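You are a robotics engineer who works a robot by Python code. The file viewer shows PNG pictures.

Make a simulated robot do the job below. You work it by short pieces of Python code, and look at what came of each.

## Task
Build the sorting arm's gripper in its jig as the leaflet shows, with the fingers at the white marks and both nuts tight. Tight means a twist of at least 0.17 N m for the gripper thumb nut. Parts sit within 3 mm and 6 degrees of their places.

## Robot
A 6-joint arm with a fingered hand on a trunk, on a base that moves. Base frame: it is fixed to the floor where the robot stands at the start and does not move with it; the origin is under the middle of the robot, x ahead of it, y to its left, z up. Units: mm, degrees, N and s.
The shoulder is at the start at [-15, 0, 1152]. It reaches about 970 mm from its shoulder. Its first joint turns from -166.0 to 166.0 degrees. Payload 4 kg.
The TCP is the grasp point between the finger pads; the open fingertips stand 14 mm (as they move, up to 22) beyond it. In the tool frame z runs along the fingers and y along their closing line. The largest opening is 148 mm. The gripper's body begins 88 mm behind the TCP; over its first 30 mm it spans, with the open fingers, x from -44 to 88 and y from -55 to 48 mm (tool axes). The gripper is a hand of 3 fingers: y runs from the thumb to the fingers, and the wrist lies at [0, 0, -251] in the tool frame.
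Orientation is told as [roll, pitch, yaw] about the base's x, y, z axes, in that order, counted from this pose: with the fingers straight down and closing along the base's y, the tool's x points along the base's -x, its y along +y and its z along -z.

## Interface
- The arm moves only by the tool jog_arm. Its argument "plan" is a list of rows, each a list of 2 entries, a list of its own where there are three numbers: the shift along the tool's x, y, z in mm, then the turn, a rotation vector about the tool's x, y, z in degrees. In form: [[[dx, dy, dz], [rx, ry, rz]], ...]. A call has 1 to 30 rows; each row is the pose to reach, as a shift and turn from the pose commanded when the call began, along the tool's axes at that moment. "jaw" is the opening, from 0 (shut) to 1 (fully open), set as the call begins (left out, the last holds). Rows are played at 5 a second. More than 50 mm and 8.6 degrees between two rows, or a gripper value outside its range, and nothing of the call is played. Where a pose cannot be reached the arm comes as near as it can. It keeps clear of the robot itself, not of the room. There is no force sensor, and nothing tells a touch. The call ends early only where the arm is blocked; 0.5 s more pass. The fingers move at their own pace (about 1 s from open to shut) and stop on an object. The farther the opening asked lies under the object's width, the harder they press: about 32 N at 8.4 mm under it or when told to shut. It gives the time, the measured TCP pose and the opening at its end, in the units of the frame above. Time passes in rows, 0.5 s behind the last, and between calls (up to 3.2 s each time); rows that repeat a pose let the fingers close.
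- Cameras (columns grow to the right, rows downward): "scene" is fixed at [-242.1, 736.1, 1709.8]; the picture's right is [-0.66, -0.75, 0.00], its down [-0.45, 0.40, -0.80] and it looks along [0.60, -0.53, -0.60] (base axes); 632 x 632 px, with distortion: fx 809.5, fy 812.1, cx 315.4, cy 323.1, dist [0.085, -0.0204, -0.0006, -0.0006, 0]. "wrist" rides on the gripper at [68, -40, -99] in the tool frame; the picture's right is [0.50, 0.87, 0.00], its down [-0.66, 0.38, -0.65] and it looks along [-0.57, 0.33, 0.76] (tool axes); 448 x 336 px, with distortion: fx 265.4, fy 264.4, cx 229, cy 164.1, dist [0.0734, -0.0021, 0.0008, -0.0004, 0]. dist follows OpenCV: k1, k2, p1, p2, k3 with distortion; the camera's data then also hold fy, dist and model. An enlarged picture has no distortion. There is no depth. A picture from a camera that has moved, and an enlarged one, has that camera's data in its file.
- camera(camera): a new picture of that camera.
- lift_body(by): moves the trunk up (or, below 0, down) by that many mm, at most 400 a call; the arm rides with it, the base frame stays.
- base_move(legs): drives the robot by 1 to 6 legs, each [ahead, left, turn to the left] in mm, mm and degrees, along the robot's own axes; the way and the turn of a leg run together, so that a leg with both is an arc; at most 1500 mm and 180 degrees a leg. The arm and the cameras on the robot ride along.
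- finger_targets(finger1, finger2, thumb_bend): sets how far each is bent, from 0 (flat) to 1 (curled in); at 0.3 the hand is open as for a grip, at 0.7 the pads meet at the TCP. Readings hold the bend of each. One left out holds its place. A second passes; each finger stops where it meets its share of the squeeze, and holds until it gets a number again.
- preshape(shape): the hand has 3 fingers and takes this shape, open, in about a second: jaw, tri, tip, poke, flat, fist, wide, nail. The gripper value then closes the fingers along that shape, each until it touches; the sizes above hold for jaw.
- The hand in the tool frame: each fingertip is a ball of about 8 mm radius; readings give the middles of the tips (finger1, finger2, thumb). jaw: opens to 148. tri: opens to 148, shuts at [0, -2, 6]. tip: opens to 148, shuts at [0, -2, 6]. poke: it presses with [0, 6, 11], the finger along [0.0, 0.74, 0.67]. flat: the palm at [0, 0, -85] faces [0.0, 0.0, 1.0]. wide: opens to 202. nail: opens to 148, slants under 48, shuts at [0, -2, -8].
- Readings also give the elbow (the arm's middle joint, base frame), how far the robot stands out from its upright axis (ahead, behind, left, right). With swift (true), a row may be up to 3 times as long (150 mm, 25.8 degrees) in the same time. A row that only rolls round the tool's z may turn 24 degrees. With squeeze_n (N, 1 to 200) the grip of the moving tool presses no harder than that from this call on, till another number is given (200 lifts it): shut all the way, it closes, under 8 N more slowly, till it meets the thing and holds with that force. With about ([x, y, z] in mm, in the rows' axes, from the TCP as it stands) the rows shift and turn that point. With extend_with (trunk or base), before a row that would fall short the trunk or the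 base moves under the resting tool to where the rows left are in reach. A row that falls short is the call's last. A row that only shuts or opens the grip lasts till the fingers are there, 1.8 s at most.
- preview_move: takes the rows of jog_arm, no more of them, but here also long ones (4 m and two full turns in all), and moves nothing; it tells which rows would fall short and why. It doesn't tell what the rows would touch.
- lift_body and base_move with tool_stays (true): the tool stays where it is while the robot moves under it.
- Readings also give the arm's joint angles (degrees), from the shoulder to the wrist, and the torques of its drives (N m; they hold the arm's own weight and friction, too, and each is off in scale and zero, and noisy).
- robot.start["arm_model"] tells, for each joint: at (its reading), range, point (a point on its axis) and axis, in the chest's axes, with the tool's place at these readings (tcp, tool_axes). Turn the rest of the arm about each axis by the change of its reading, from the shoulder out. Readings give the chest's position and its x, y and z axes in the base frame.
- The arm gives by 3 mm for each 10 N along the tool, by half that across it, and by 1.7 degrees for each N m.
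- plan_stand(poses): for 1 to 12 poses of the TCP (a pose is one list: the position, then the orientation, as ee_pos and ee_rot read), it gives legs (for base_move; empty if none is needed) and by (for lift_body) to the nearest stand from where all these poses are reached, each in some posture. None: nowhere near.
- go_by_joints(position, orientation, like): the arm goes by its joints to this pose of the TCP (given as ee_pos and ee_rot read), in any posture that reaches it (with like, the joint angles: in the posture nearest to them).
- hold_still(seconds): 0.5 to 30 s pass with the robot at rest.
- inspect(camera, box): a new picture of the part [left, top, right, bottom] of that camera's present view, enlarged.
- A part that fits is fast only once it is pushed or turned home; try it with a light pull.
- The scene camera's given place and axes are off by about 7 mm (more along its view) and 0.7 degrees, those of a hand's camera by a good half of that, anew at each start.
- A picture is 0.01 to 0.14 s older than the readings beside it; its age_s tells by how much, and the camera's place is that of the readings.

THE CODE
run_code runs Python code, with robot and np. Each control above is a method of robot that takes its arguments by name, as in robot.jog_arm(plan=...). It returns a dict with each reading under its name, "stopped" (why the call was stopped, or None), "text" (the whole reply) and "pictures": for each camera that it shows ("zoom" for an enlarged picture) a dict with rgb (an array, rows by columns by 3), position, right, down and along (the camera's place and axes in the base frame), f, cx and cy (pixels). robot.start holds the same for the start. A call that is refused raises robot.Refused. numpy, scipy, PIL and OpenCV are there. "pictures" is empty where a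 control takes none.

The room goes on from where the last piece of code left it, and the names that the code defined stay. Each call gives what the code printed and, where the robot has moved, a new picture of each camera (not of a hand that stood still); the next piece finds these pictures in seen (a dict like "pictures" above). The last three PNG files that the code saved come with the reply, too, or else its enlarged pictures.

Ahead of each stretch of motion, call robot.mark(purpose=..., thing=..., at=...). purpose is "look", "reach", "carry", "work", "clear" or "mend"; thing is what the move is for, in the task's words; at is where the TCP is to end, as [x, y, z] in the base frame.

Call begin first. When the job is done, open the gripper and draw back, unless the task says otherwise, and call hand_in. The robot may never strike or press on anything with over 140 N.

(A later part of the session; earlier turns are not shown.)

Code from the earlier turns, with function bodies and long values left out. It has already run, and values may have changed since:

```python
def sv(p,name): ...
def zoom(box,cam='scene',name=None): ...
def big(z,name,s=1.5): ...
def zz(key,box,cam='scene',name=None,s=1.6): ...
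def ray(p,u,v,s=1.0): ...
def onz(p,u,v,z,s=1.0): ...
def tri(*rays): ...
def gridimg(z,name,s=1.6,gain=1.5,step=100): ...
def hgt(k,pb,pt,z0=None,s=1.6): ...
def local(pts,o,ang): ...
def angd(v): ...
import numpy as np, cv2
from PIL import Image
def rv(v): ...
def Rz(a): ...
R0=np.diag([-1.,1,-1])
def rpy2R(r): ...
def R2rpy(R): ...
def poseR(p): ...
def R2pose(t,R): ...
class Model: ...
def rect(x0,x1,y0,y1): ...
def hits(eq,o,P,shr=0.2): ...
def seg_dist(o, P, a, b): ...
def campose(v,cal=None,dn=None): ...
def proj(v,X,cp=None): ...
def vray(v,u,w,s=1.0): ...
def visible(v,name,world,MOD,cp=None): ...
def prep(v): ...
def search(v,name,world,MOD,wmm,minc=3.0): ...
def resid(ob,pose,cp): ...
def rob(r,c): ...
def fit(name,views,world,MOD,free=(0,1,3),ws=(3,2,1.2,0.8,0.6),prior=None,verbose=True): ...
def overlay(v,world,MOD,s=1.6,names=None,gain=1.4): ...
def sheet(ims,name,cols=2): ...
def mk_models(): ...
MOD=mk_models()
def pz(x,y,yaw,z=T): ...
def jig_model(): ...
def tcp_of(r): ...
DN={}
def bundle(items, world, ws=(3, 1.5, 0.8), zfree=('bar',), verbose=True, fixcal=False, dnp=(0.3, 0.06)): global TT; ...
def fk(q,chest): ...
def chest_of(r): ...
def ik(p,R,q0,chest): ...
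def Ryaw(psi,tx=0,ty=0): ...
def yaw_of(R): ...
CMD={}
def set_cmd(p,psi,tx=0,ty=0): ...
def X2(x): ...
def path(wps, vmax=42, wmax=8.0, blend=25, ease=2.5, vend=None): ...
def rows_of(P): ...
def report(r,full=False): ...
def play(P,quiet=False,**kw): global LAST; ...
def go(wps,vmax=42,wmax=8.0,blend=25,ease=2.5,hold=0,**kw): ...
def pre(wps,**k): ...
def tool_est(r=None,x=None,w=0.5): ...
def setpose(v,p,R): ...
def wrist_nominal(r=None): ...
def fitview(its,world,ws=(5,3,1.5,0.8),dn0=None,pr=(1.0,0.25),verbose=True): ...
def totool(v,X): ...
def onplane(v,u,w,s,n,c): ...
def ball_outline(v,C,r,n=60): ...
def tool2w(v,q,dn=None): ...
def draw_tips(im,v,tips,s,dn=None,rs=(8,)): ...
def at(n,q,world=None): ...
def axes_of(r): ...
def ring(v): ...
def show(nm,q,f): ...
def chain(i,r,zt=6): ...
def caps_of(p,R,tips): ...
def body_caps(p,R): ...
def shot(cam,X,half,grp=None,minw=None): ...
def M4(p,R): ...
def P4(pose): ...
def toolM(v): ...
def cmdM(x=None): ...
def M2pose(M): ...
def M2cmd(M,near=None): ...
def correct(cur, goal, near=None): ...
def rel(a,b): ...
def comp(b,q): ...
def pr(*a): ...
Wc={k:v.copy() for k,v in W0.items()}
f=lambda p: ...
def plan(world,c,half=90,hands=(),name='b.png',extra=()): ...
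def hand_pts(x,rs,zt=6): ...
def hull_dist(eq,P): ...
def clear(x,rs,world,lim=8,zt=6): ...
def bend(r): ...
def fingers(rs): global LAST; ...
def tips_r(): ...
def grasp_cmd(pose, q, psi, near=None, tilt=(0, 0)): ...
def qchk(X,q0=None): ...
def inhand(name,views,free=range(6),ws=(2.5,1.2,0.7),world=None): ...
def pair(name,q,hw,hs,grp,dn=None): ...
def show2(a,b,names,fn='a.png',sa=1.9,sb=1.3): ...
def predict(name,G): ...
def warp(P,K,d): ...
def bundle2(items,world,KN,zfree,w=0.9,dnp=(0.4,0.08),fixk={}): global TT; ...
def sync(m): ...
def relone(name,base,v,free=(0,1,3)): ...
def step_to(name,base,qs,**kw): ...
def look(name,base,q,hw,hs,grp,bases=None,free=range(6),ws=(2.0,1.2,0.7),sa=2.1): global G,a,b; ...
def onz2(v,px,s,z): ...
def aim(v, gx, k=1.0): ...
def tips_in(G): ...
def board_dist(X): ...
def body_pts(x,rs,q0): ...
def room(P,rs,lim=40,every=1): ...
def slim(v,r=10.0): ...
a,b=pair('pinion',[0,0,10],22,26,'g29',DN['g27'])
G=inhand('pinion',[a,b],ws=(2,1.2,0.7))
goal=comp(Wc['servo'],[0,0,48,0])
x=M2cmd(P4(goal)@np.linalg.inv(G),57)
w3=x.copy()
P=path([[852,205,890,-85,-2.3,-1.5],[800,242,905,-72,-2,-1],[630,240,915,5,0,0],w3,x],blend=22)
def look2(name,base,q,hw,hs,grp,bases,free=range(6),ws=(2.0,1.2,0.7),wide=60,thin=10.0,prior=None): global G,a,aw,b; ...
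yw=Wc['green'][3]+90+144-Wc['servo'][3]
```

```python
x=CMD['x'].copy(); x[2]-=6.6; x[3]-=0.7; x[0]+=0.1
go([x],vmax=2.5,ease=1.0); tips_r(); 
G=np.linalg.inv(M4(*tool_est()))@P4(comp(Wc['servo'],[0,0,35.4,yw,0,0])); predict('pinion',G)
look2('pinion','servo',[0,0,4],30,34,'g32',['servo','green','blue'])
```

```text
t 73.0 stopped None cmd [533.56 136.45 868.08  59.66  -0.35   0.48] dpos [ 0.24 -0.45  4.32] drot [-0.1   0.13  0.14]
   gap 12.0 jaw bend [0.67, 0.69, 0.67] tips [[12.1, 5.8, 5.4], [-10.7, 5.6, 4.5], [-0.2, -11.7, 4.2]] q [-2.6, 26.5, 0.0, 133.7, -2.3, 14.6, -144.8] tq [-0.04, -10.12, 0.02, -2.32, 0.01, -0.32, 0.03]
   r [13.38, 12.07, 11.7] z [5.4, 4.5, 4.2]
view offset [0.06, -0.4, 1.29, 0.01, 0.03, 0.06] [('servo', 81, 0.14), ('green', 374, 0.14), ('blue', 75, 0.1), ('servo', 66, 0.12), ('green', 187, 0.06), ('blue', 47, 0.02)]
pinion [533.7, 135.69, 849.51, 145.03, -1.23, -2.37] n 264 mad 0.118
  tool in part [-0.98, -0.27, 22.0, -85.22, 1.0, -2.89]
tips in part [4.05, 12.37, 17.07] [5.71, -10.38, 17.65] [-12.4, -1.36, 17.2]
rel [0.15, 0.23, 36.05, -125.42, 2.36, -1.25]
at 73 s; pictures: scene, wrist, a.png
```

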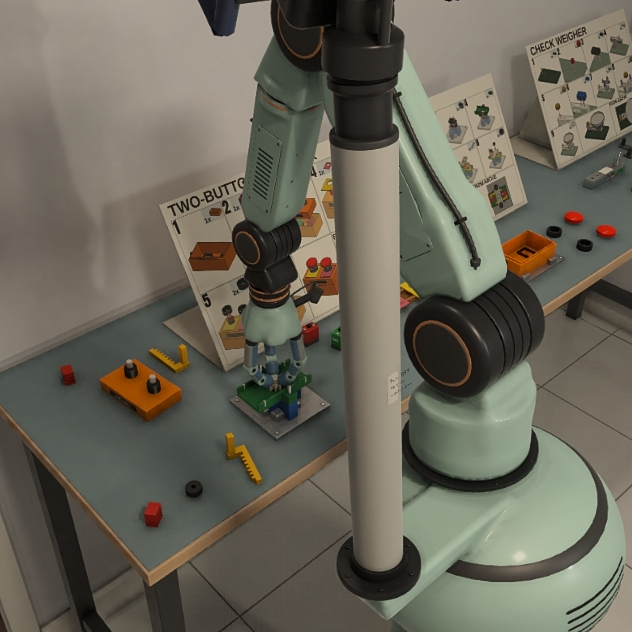

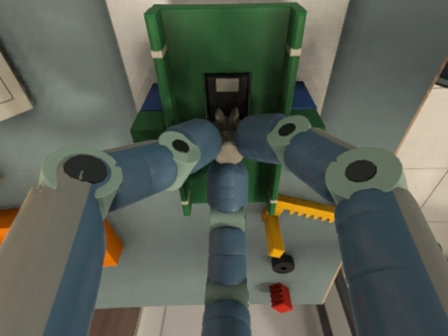

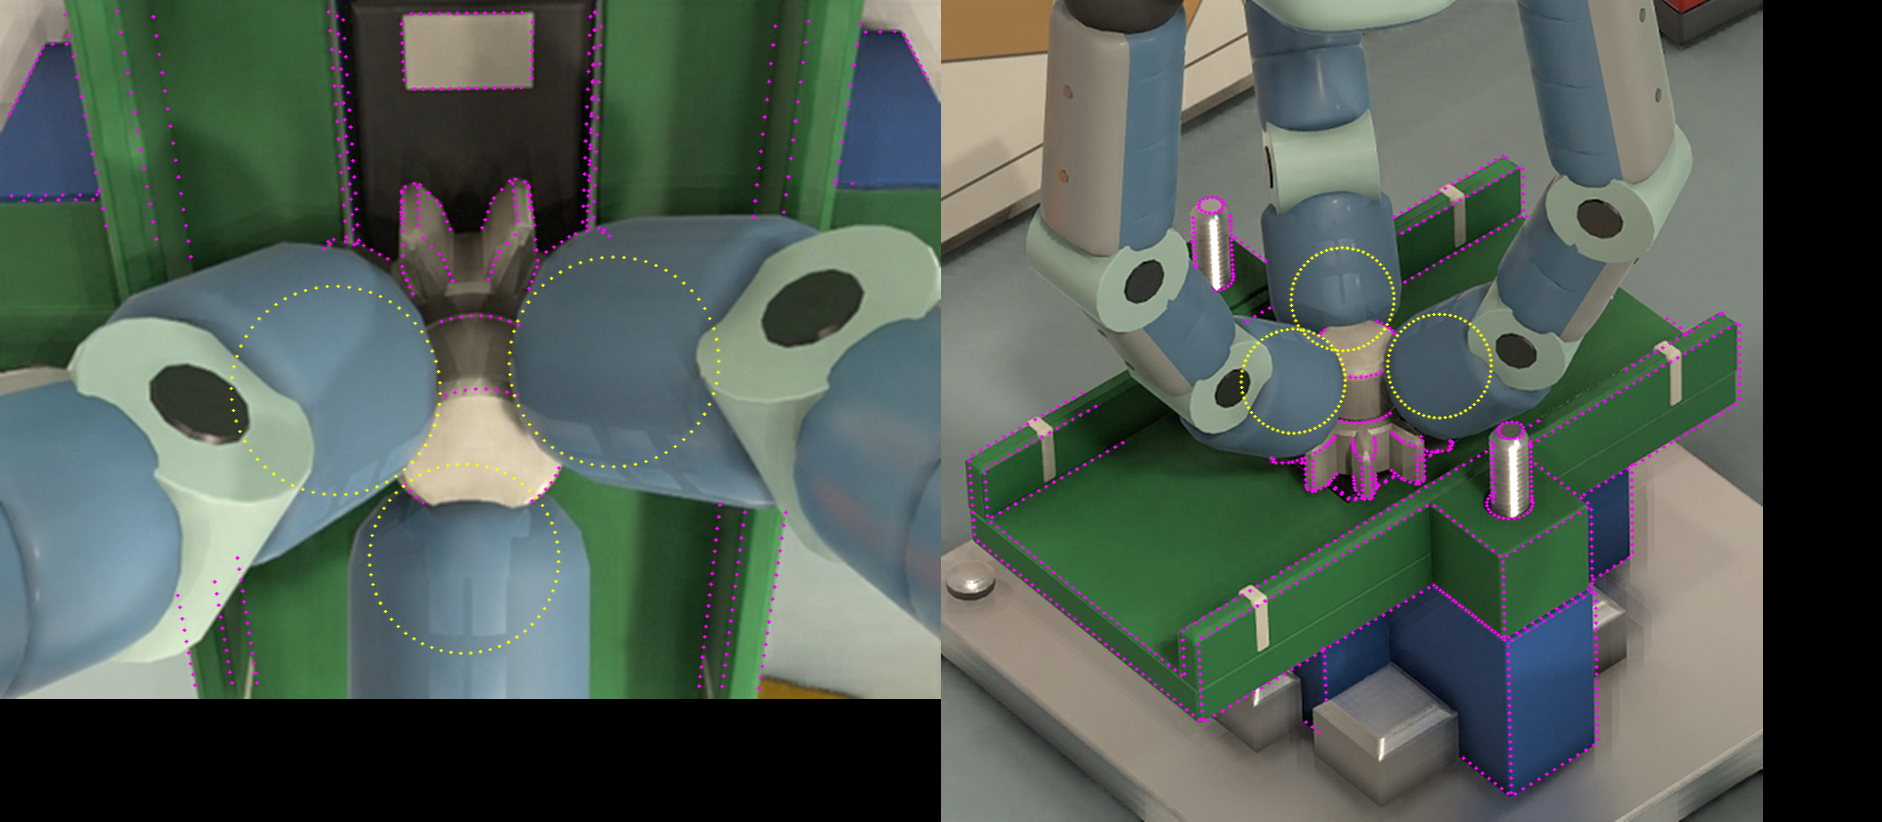

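```python
c=CMD['x'].copy(); c1=c.copy(); c1[2]+=2.0; c2=c.copy(); c2[2]+=3
robot.mark(purpose='clear',thing='pinion',at=[c[0],c[1],905])
play([c1,c2,c2,c2+[0,0,6,0,0,0],c2+[0,0,20,1,0.2,-0.2],np.array([c[0]-1,c[1]+2,904,c[3]+2,0,0])],jaw=(2*23-16)/148); tips_r()
a,b=pair('pinion',[0,0,8],30,30,'g33'); aw=shot('wrist',at('green',[0,0,5],Wc),70,'g33')
fitview([(aw,['servo','green','blue']),(a,['servo','green'])],Wc,ws=(2.0,1.2,0.7),pr=(0.8,0.08))
Wc['pinion'][4:]=0; Wc['pinion'][2]-=0.5
fit('pinion',[a,b],Wc,MOD,free=range(6),ws=(1.2,0.8,0.6)); pr('rel green',rel(Wc['pinion'],Wc['green'])); show2(a,b,['pinion','green','servo'],sa=2.1)
```

```text
t 74.7 stopped None cmd [532.56 138.45 904.    61.66   0.     0.  ] dpos [0.64 1.55 1.4 ] drot [0.18 0.13 0.14]
   gap 31.4 jaw bend [0.62, 0.62, 0.61] tips [[20.6, 11.8, 4.7], [-21.0, 11.4, 5.8], [0.0, -22.8, 6.2]] q [-2.6, 20.8, 0.0, 134.5, -0.4, 19.1, -148.5] tq [-0.36, -12.54, -0.02, -3.71, -0.04, 0.14, 0.03]
   r [23.74, 23.89, 22.8] z [4.7, 5.8, 6.2]
view offset [-0.45, -1.91, -0.33, -0.02, 0.02, 0.03] [('servo', 87, 0.22), ('green', 437, 0.16), ('blue', 94, 0.11), ('servo', 54, 0.21), ('green', 204, 0.18)]
pinion [533.43, 136.13, 849.23, 146.1, 0.24, -0.0] n 695 mad 0.148
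rel green [-0.31, -0.07, 7.05, -124.49, 0.01, 0.24]
at 75 s; pictures: scene, wrist, a.png
```

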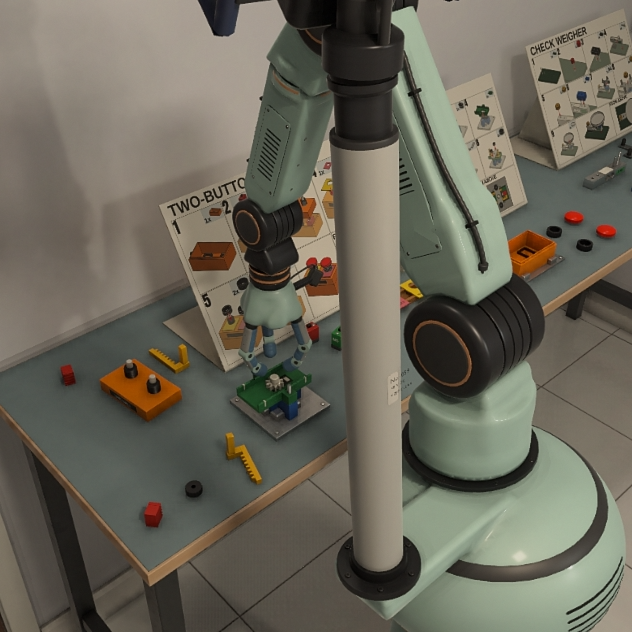

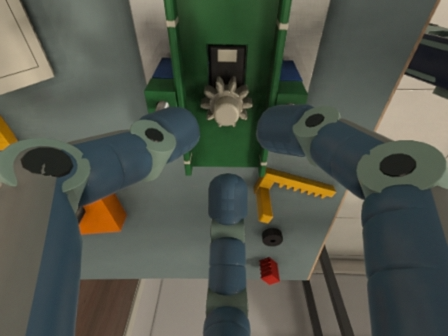

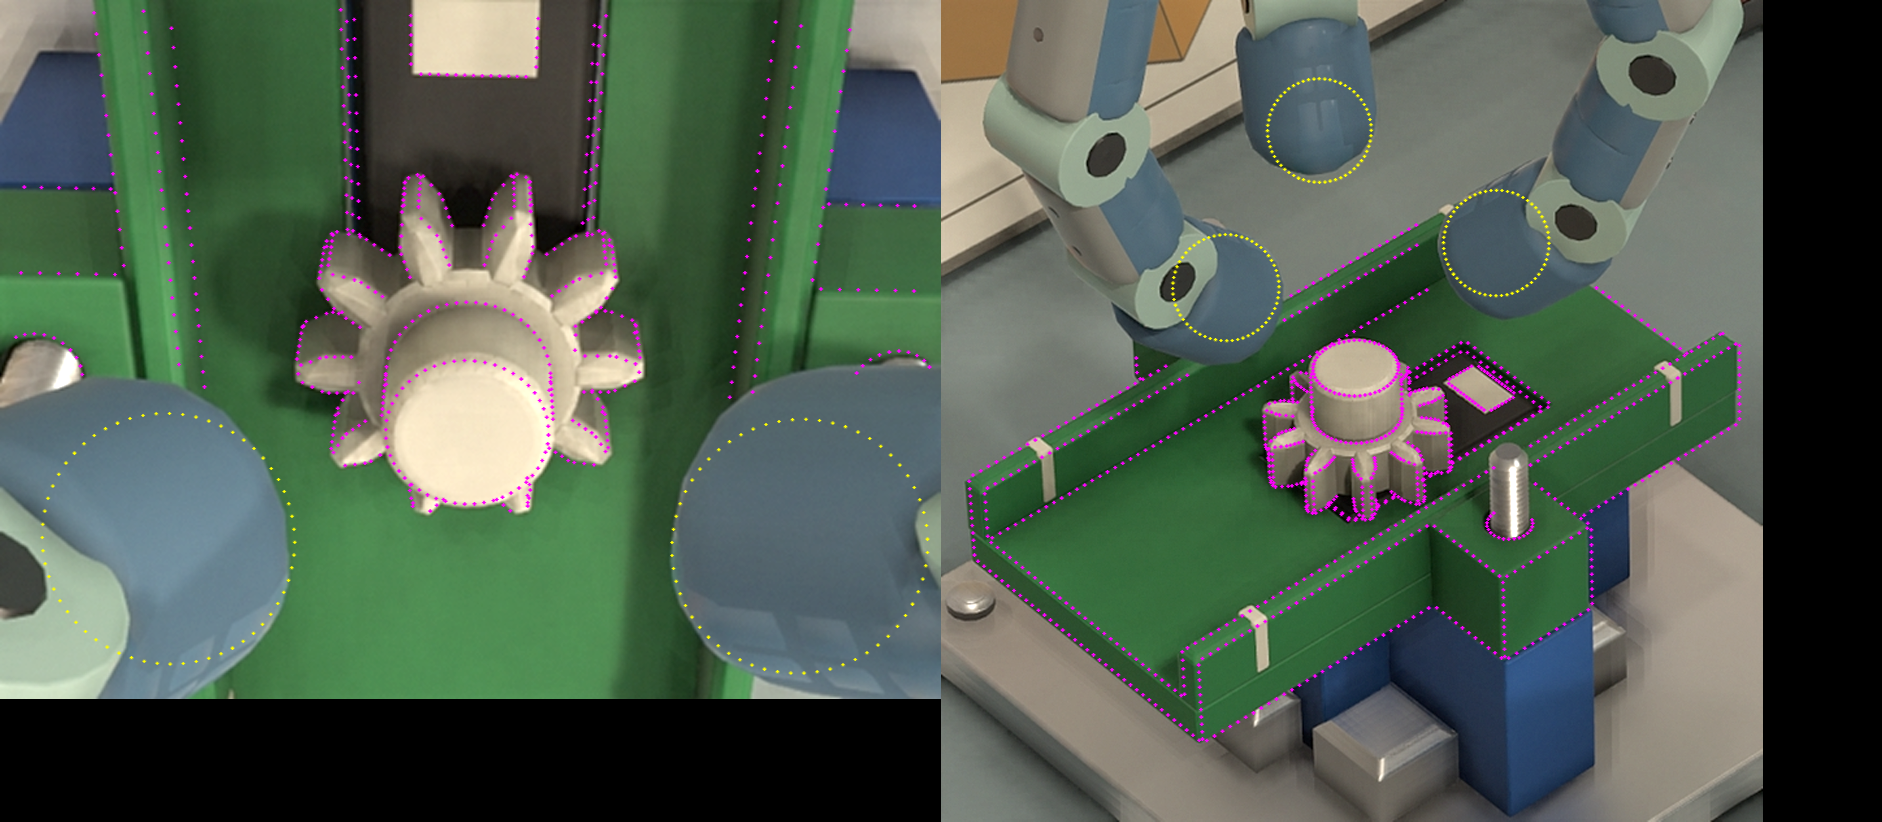

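```python
Wc['pinion'][4:]=0
gx=grasp_cmd(Wc['rack1'],[-4,0,32+6],-90,near=72); pr(gx); print(clear(gx,[23.5]*3,Wc,lim=12))
robot.mark(purpose='reach',thing='first rack (finger)',at=gx[:3].tolist())
x=gx.copy(); x[:3]-=[0.1,0.1,0.7]; up=x.copy(); up[2]=888
P=path([up,x],blend=16,vmax=34); print(qchk(P[::2]+[P[-1]]))
play(P,squeeze_n=14)
a,b=pair('rack1',[20,8,18],52,48,'g34')
fitview([(a,['rack1'])],Wc,ws=(2.5,1.2,0.7),pr=(1.0,0.08)); show2(a,b,['rack1'])
G=np.linalg.inv(toolM(a))@P4(Wc['rack1']); pr('tool in part',M2pose(np.linalg.inv(G)@M4([0,0,0],R0))); tips_in(G)
```

```text
[499.09, 253.92, 838.99, 72.13, 0.0, 0.0]
[('f1', {'rack1': 7.6}), ('f2', {'rack1': 7.6}), ('th', {})]
[[  -4.3   21.   135.2   -1.4   18.  -146.8    0. ]
 [ -13.9   22.   136.4   -5.    16.  -138.8    0. ]
 [ -22.5   27.   135.8  -10.6   12.1 -129.2    0. ]
 [ -22.3   32.2  135.   -16.4    7.7 -123.4    0. ]
 [ -22.3   32.2  135.   -16.4    7.7 -123.4    0. ]]
t 76.4 stopped None cmd [498.99 253.82 838.29  72.13   0.     0.  ] dpos [-0.99  0.28 -0.49] drot [ 0.03  0.1  -0.23]
   gap 31.4 jaw bend [0.62, 0.62, 0.61] tips [[20.6, 11.8, 4.7], [-21.0, 11.4, 5.8], [0.0, -22.8, 6.2]] q [-22.5, 32.1, 0.0, 134.7, -15.7, 8.3, -123.7] tq [-0.01, -14.29, -0.1, -2.26, -0.01, -0.03, 0.0]
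view offset [0.29, -0.51, -0.07, -0.01, 0.01, 0.0] [('rack1', 200, 0.11)]
tool in part [-3.85, 0.54, 36.99, -90.11, 0.01, -0.06]
tips in part [7.99, 21.12, 32.3] [7.51, -20.48, 31.19] [-26.65, 0.59, 30.76]
at 76 s; pictures: scene, wrist, a.png
```

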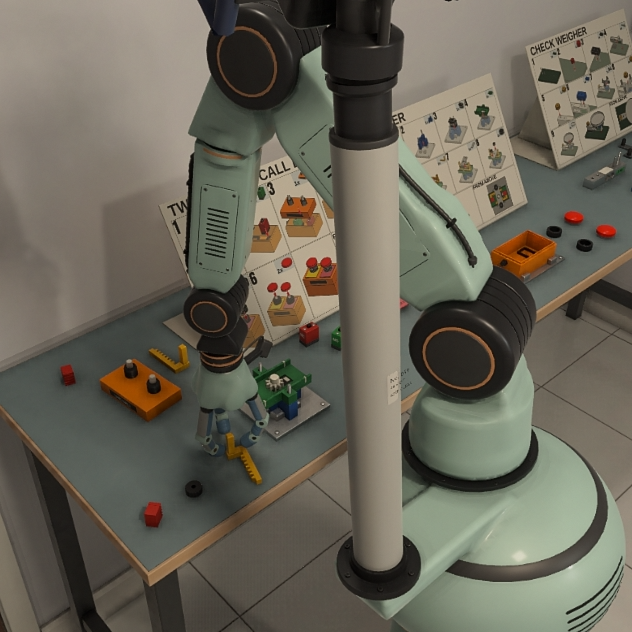

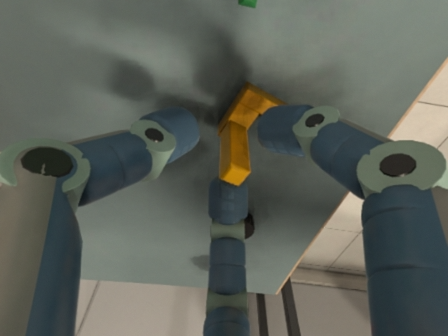

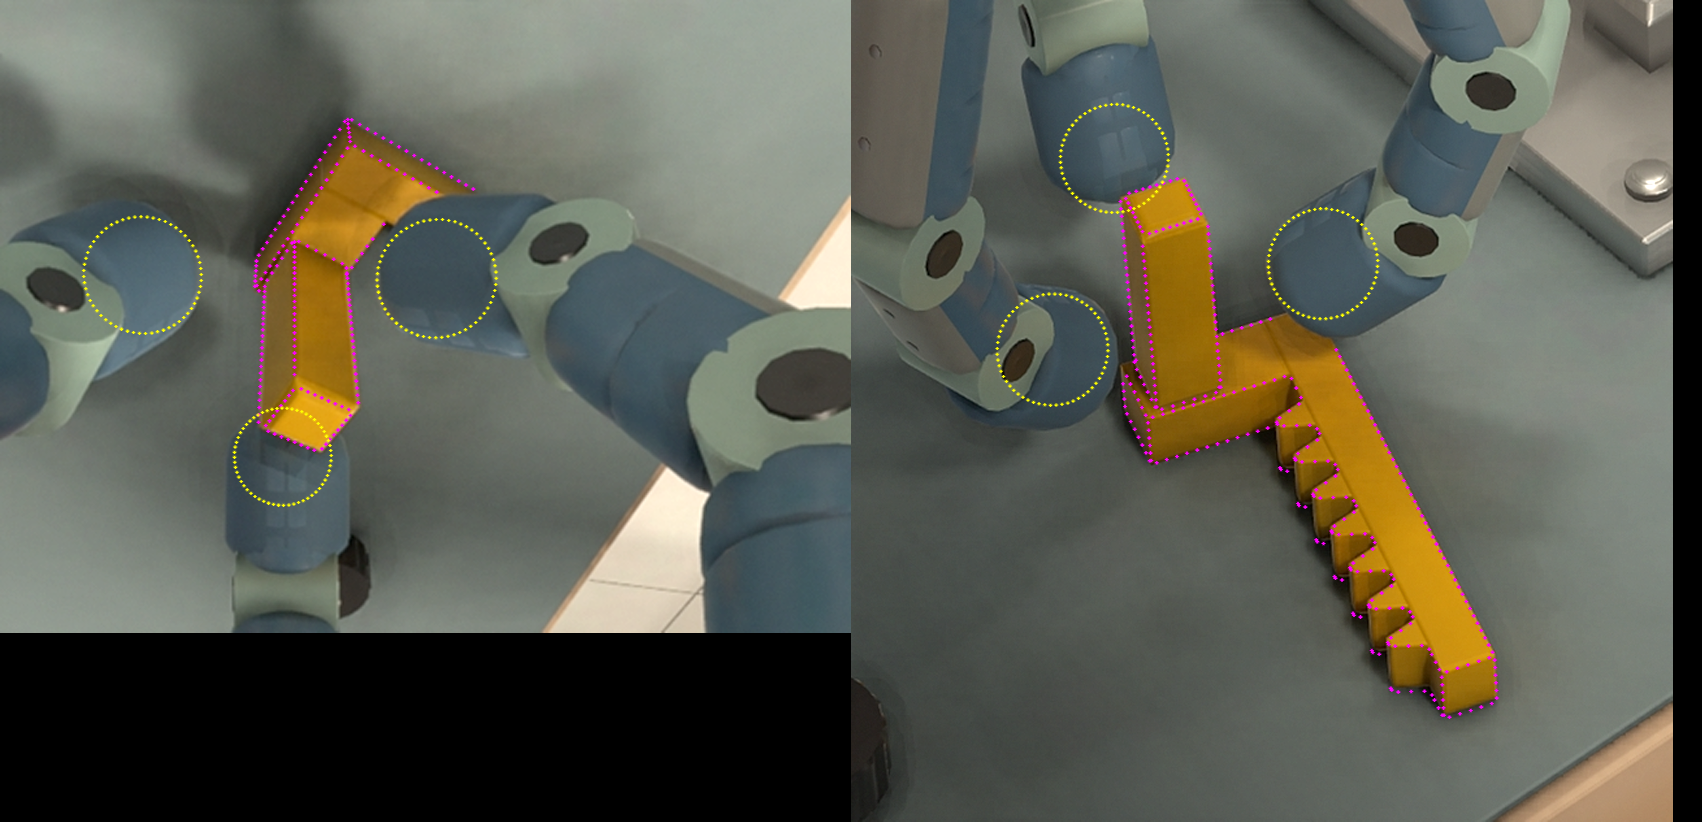

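```python
play([CMD['x']],jaw=0); tips_r()
a,b=pair('rack1',[20,8,18],52,48,'g35',DN['g34']); slim(a); slim(b)
fit('rack1',[a,b],Wc,MOD,free=(0,1,3),ws=(4,3,2))
G=inhand('rack1',[a,b],ws=(2,1.2,0.7)); tips_in(G); show2(a,b,['rack1'])
```

```text
t 78.3 stopped None cmd [498.99 253.82 838.29  72.13   0.     0.  ] dpos [-0.89  0.18 -0.09] drot [ 0.03  0.1  -0.23]
   gap 4.5 jaw bend [0.67, 0.7, 0.71] tips [[11.9, 7.1, 4.8], [-8.3, 3.4, 5.0], [-0.6, -6.2, 4.1]] q [-22.5, 32.1, 0.0, 134.8, -15.6, 8.2, -123.8] tq [-0.32, -13.77, -0.01, -2.5, 0.13, 0.09, -0.08]
   r [13.86, 8.89, 6.2] z [4.8, 5.0, 4.1]
rack1 [494.46, 253.05, 800.99, 159.67, 0.0, 0.0] n 465 mad 0.35
rack1 [494.4, 253.34, 802.62, 159.71, 0.27, -1.06] n 454 mad 0.118
  tool in part [-4.71, -1.98, 35.46, -87.69, 0.64, -0.96]
tips in part [1.99, 10.25, 30.9] [-0.89, -10.08, 30.43] [-10.81, -2.78, 31.24]
at 78 s; pictures: scene, wrist, a.png
```

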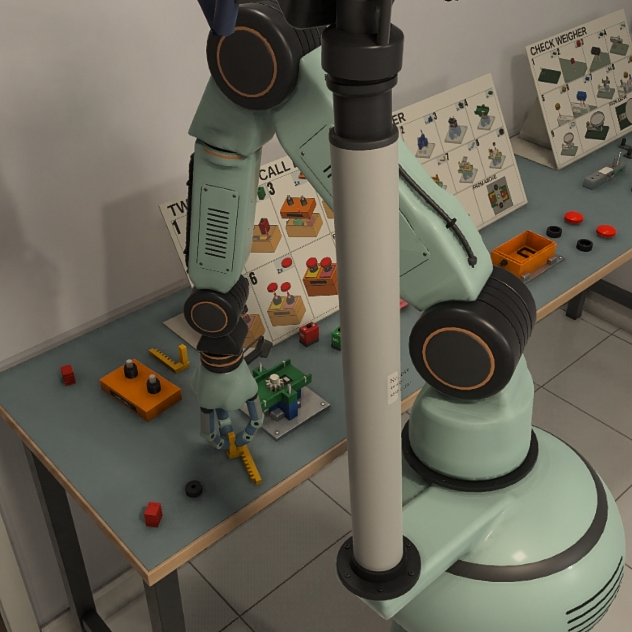

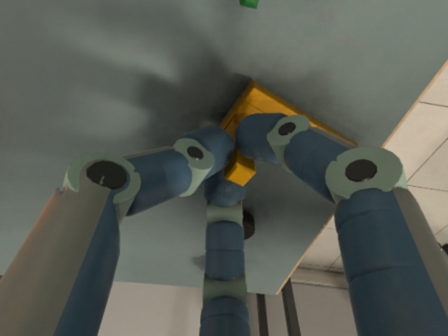

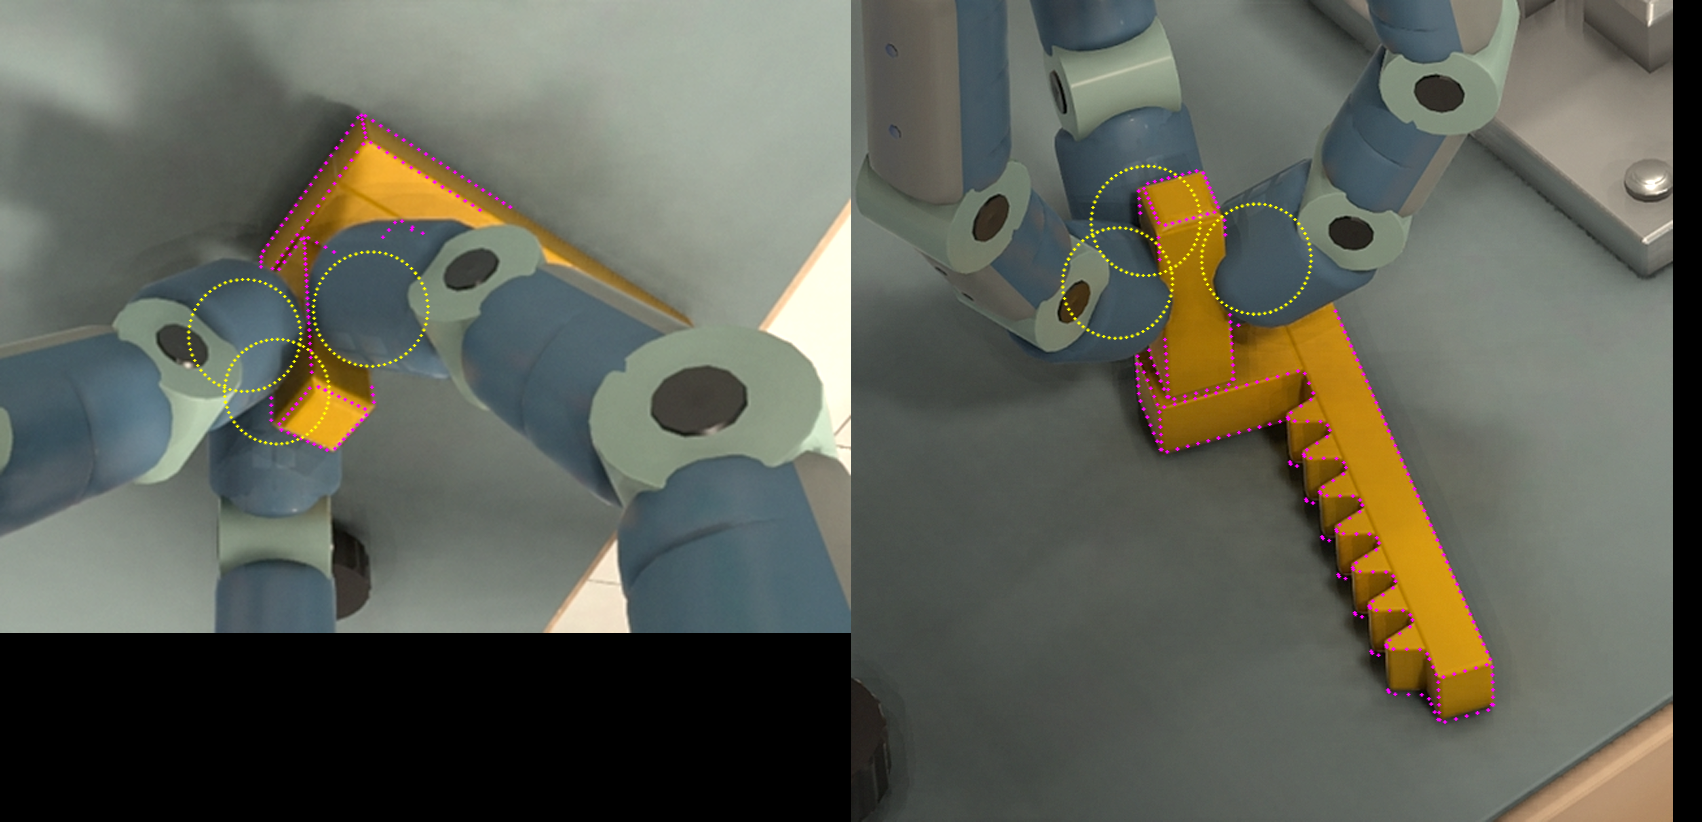

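```python
robot.mark(purpose='carry',thing='first rack (finger)',at=[535,90,885])
x=CMD['x'].copy(); x[2]+=26
go([x],vmax=14); tips_r(); predict('rack1',G)
a,b=pair('rack1',[20,8,18],52,48,'g36',DN['g34']); slim(a); slim(b)
G=inhand('rack1',[a,b],ws=(4,3,2,1.2,0.7)); tips_in(G); show2(a,b,['rack1'])
```

```text
t 79.5 stopped None cmd [498.99 253.82 864.29  72.13   0.     0.  ] dpos [0.41 0.58 1.11] drot [ 0.    0.   -0.23]
   gap 4.9 jaw bend [0.67, 0.7, 0.7] tips [[11.6, 5.3, 5.2], [-8.3, 3.4, 5.0], [-0.6, -6.2, 4.1]] q [-22.6, 27.4, 0.0, 135.5, -10.7, 12.1, -128.7] tq [-0.49, -13.5, -0.08, -2.93, 0.11, 0.17, -0.08]
   r [12.7, 8.89, 6.2] z [5.2, 5.0, 4.1]
rack1 [496.48, 252.79, 829.15, 159.69, -1.0, -3.89] n 451 mad 0.1
  tool in part [-5.01, -2.05, 35.34, -87.68, 0.42, -4.0]
tips in part [0.16, 9.79, 30.58] [-0.94, -10.17, 30.56] [-10.88, -2.87, 30.82]
at 79 s; pictures: scene, wrist, a.png
```

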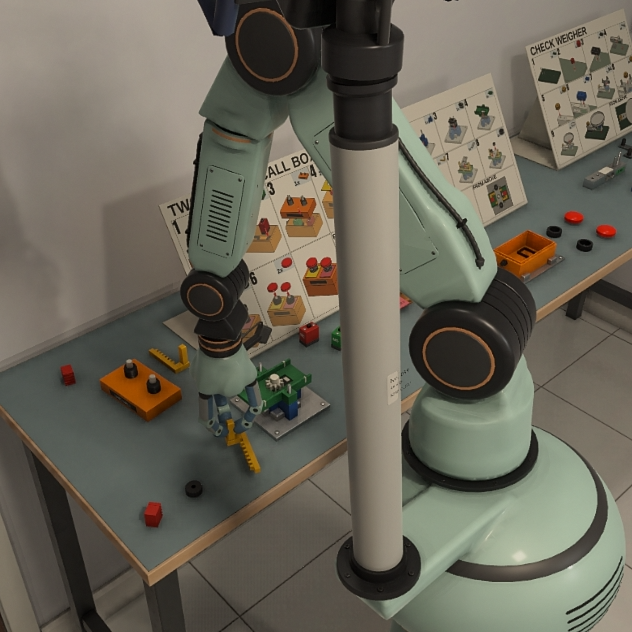

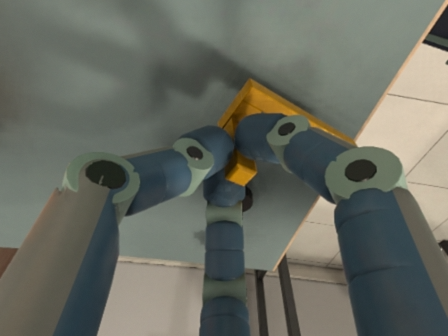

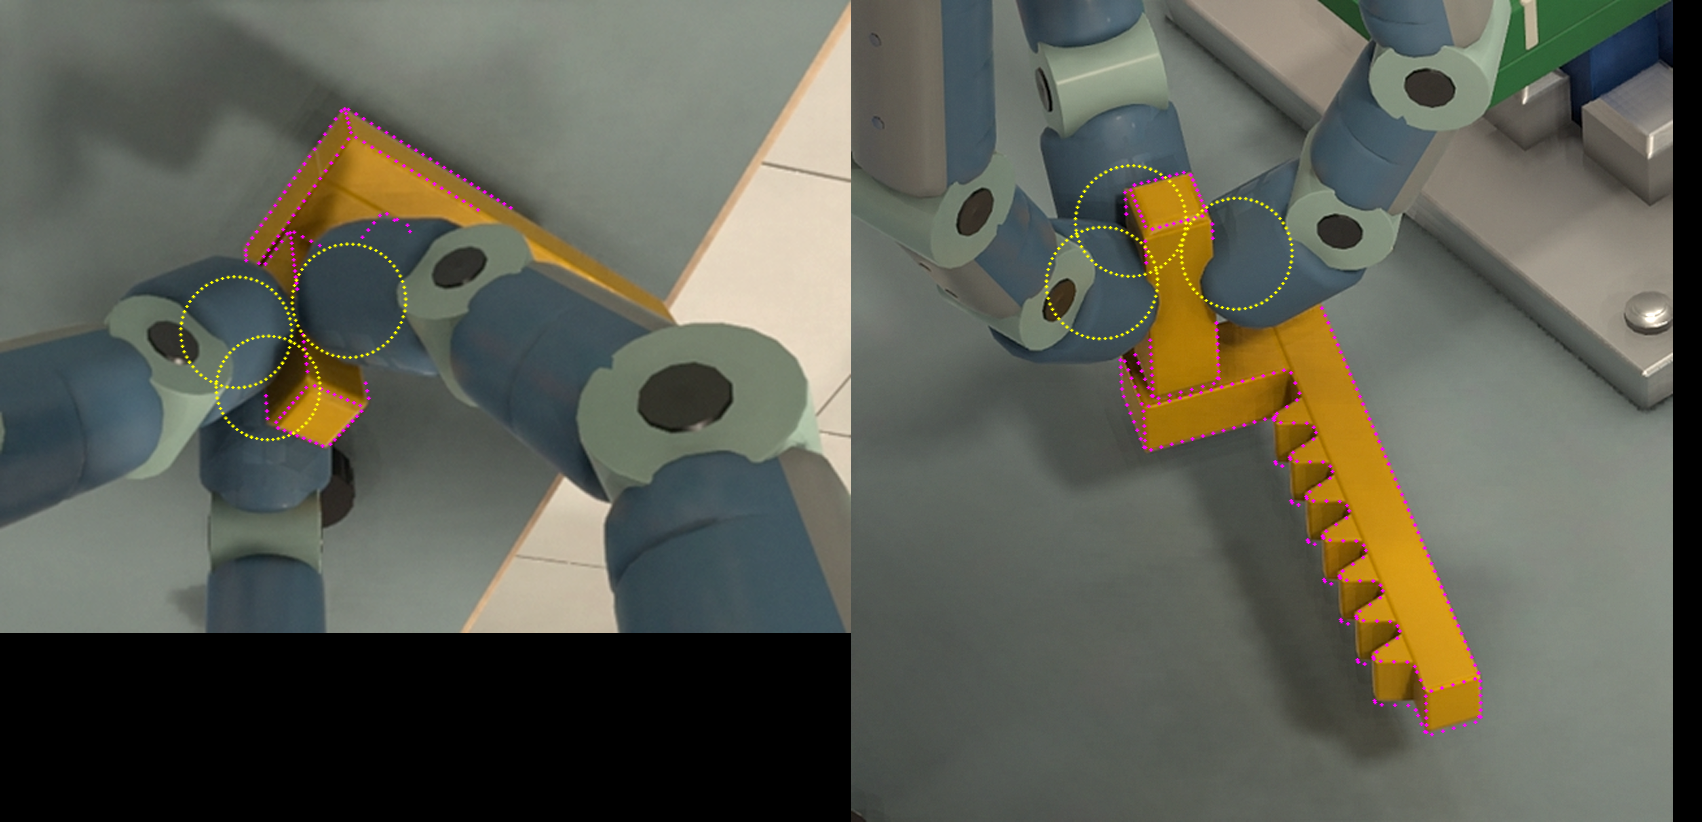

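```python
a,b=pair('rack1',[25,10,20],55,70,'g37'); slim(a); slim(b)
G0=G.copy()
G=inhand('rack1',[a,b]); tips_in(G); pr(Wc['rack1'])
show2(a,b,['rack1'],sa=2.1)
Image.fromarray(seen['wrist']['rgb']).resize((896,672)).save('w.png') if 'wrist' in seen else None
```

```text
rack1 [496.2, 253.03, 829.55, 159.7, -0.96, -3.78] n 455 mad 0.107
  tool in part [-4.82, -2.31, 35.03, -87.69, 0.41, -3.88]
tips in part [0.35, 9.53, 30.25] [-0.76, -10.43, 30.23] [-10.7, -3.13, 30.52]
[496.2, 253.03, 829.55, 159.7, -0.96, -3.78]
at 79 s; pictures: a.png, w.png
```

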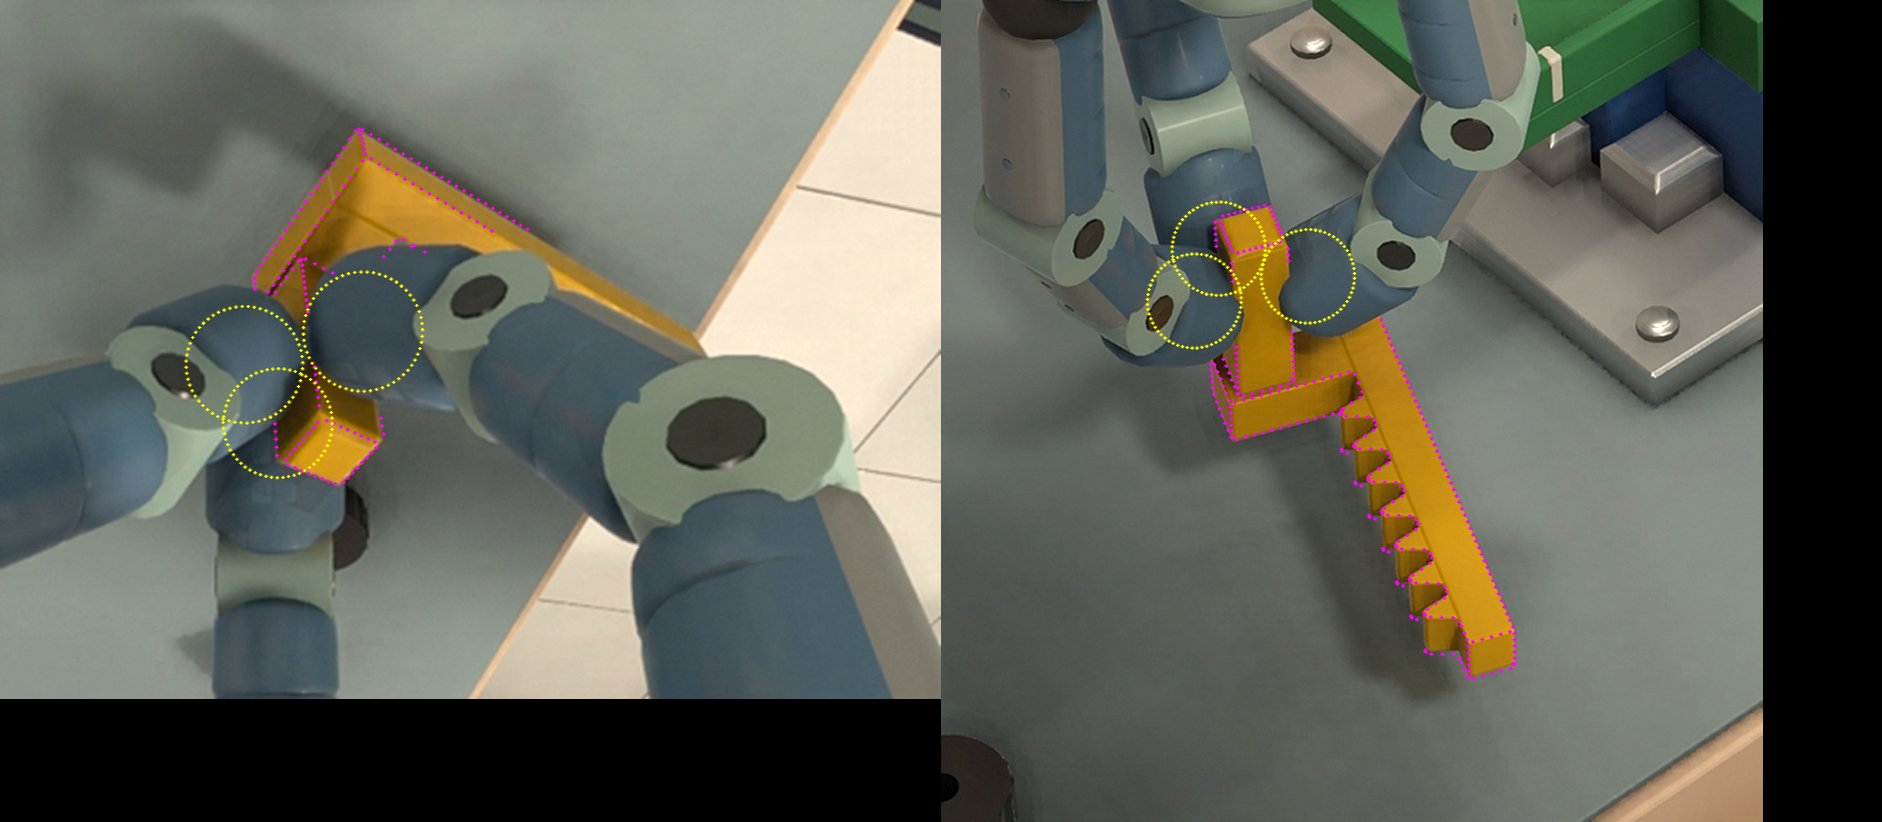

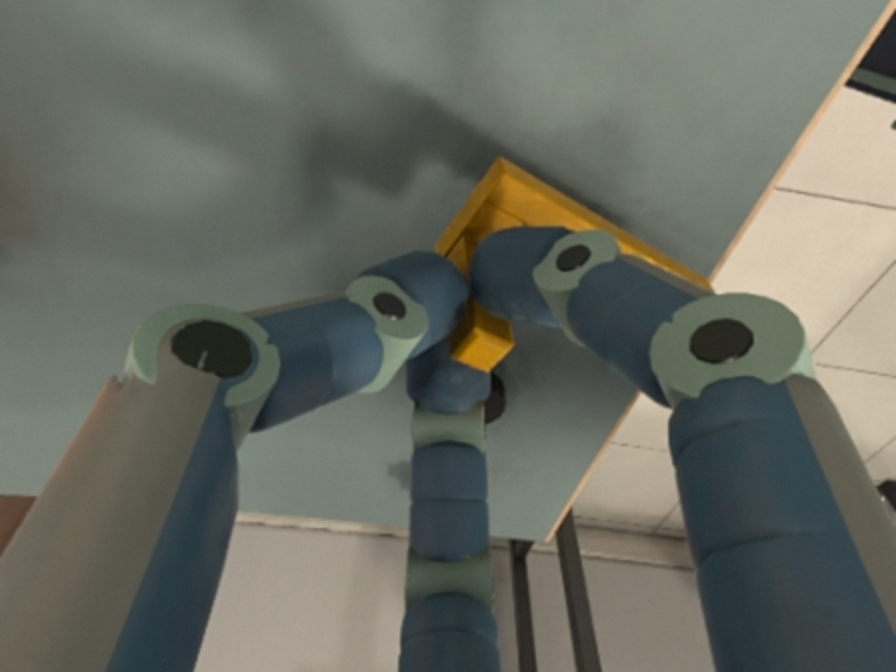

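```python
def tgt(name,base,q,near,off=(0.2,0.4,0.8)):
    goal=comp(Wc[base],q); x=M2cmd(P4(goal)@np.linalg.inv(G),near); x[:3]-=off; return x
xh=tgt('rack1','green',[42,0,6.7+14,180],0.)
xs=tgt('rack1','green',[42,0,6.7,180],0.)
pr(xh,xs)
c=CMD['x'].copy()
w1=c+[0,-5,50,-5,0,0]; w1[2]=918
w2=xh.copy(); w2[2]=918; w2[1]+=4
wps=[w1,w2,xh]
P=path(wps,vmax=40,wmax=8,blend=22)
print(len(P))
for x in P:
    M=M4(*X2(x))@G; pts=np.array([[-8,-8,0,1],[-8,23.5,0,1],[72,23.5,0,1],[72,10.4,0,1]])@M.T
    print(np.round(x,1).tolist(),np.round(pts[:,:3]).astype(int).tolist())
qchk(P)
print(MOD['rack1'].__dict__.keys())
```

```text
[536.09, 88.63, 897.11, 2.9, 3.87, 0.45] [536.09, 88.63, 883.11, 2.9, 3.87, 0.45]
12
[499.0, 252.7, 876.5, 71.0, 0.0, 0.0] [[506, 256, 842], [495, 227, 842], [421, 256, 836], [425, 268, 836]]
[499.2, 249.2, 903.8, 68.1, 0.0, 0.0] [[507, 252, 869], [494, 224, 869], [421, 256, 863], [426, 268, 864]]
[502.9, 232.6, 917.6, 60.5, 0.4, 0.0] [[511, 235, 883], [494, 208, 883], [426, 250, 877], [433, 261, 878]]
[507.3, 214.0, 918.0, 52.8, 0.9, 0.1] [[515, 216, 883], [495, 191, 883], [434, 242, 878], [442, 252, 878]]
[511.7, 195.4, 918.0, 45.2, 1.3, 0.2] [[520, 196, 883], [497, 175, 883], [442, 233, 879], [452, 242, 879]]
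[516.1, 176.8, 918.0, 37.5, 1.8, 0.2] [[524, 177, 883], [498, 159, 883], [452, 224, 879], [463, 232, 880]]
[520.5, 158.2, 918.0, 29.9, 2.2, 0.3] [[528, 157, 883], [500, 143, 883], [463, 214, 880], [475, 220, 880]]
[524.9, 139.6, 918.0, 22.2, 2.7, 0.3] [[532, 138, 883], [503, 127, 883], [475, 203, 881], [488, 207, 881]]
[529.4, 121.0, 918.0, 14.6, 3.2, 0.4] [[536, 119, 883], [505, 112, 883], [488, 190, 882], [501, 193, 882]]
[533.8, 102.2, 917.0, 6.9, 3.6, 0.4] [[540, 99, 882], [508, 97, 882], [502, 177, 882], [515, 178, 882]]
[536.1, 90.4, 906.1, 2.9, 3.9, 0.5] [[542, 87, 871], [510, 87, 871], [509, 167, 871], [523, 167, 871]]
[536.1, 88.6, 897.1, 2.9, 3.9, 0.5] [[542, 86, 862], [510, 85, 862], [509, 165, 862], [523, 165, 862]]
dict_keys(['hulls', 'P', 'T', 'cyl'])
at 79 s; pictures: none, as the robot has not moved
```

```python
print(qchk(P))
room(P,tips_r(),lim=50,every=3)
print(pre(wps,vmax=40,wmax=8,blend=22))
```

```text
[[ -22.4   25.5  136.    -9.5   13.3 -129.2    0. ]
 [ -22.    20.7  136.4   -7.1   17.6 -129.3    0. ]
 [ -18.9   18.1  136.8   -4.4   19.6 -127.3    0. ]
 [ -15.3   17.8  137.1   -2.    19.4 -125.5    0. ]
 [ -11.6   17.7  137.2    0.5   19.4 -123.9    0. ]
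 [  -8.    17.7  137.     3.    19.6 -122.2    0. ]
 [  -4.4   17.9  136.6    5.3   20.  -120.3    0. ]
 [  -0.8   18.2  135.9    7.5   20.6 -118.2    0. ]
 [   2.6   18.6  135.     9.4   21.4 -115.8    0. ]
 [   6.    19.3  133.9   11.1   22.2 -113.     0. ]
 [   8.    21.4  133.3   12.8   21.1 -112.7    0. ]
 [   8.3   22.9  133.2   13.7   19.7 -114.     0. ]]
   r [12.7, 8.89, 6.2] z [5.2, 5.0, 4.1]
Traceback (most recent call last):
  File "code78", line 2, in <module>
    room(P,tips_r(),lim=50,every=3)
    ~~~~^^^^^^^^^^^^^^^^^^^^^^^^^^^
  File "code61", line 23, in room
    for i,(X,r_) in enumerate(hand_pts(x,rs)): s['f%d'%i]=((board_dist(X)-r_).min(),920-(X[:,0]+r_).max())
                              ~~~~~~~~^^^^^^
TypeError: 'NoneType' object is not subscriptable
at 79 s; pictures: none, as the robot has not moved
```

```python
room(P,[12.7,8.9,6.2],lim=50,every=3)
print(pre(wps,vmax=40,wmax=8,blend=22))
```

```text
[499.0, 253.0, 876.0, 71.0, 0.0, 0.0] [-22.0, 26.0, 136.0, -10.0, 13.0, -129.0] {}
[507.0, 214.0, 918.0, 53.0, 1.0, 0.0] [-15.0, 18.0, 137.0, -2.0, 19.0, -126.0] {}
[521.0, 158.0, 918.0, 30.0, 2.0, 0.0] [-4.0, 18.0, 137.0, 5.0, 20.0, -120.0] {}
[534.0, 102.0, 917.0, 7.0, 4.0, 0.0] [6.0, 19.0, 134.0, 11.0, 22.0, -113.0] {}
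[536.0, 89.0, 897.0, 3.0, 4.0, 0.0] [8.0, 23.0, 133.0, 14.0, 20.0, -114.0] {}
12 rows; every row is in reach
fingertips at the last pose, as now bent (base frame): [[524.0, 94.0, 893.0], [544.0, 93.0, 893.0], [536.0, 83.0, 894.0]]
None
at 79 s; pictures: scene, wrist
```

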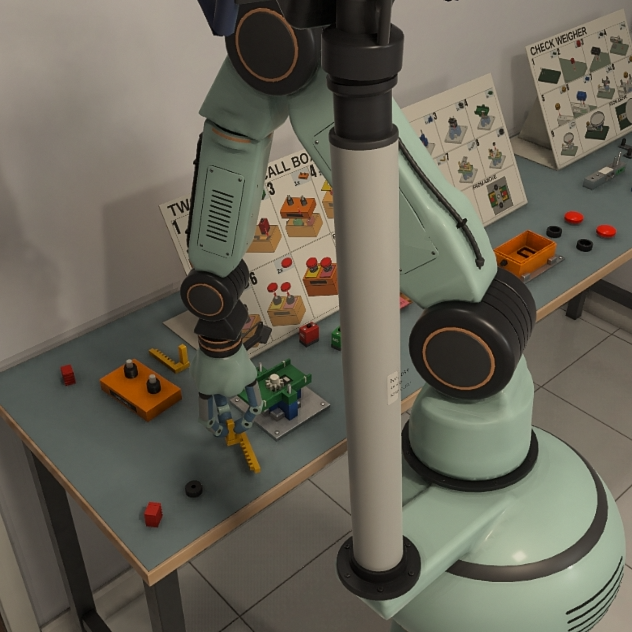

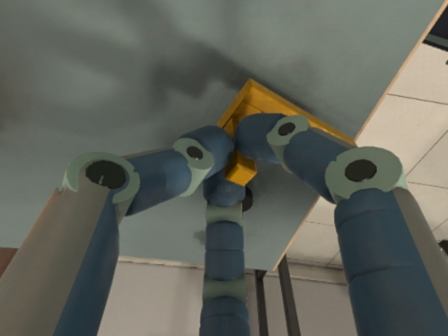

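```python
robot.mark(purpose='carry',thing='first rack (finger)',at=[float(v) for v in xs[:3]])
go(wps,vmax=40,wmax=8,blend=22)
predict('rack1',G)
look2('rack1','green',[25,10,15],55,70,'g38',['green','pinion'])
```

```text
t 82.2 stopped None cmd [536.09  88.63 897.11   2.9    3.87   0.45] dpos [-0.39  1.07  0.29] drot [ 0.21 -0.04 -0.21]
   gap 3.8 jaw bend [0.67, 0.7, 0.71] tips [[11.6, 5.3, 5.2], [-8.3, 3.4, 5.0], [-0.1, -5.2, 5.2]] q [8.2, 22.6, 0.0, 133.1, 14.0, 20.1, -113.9] tq [-0.33, -13.44, -0.1, -3.43, 0.0, 0.04, 0.0]
view offset [-0.47, -0.81, 0.78, 0.01, -0.0, 0.0] [('green', 354, 0.17), ('green', 378, 0.17)]
rack1 [533.67, 93.98, 862.11, 90.54, 0.61, 0.22] n 441 mad 0.154
  tool in part [-5.26, -1.57, 35.99, -87.74, 0.17, -3.39]
tips in part [-0.13, 10.25, 31.12] [-1.25, -9.71, 31.19] [-10.14, -1.86, 30.49]
rel [41.83, -0.26, 19.94, 179.95, -0.21, 0.61]
at 82 s; pictures: scene, wrist, a.png
```

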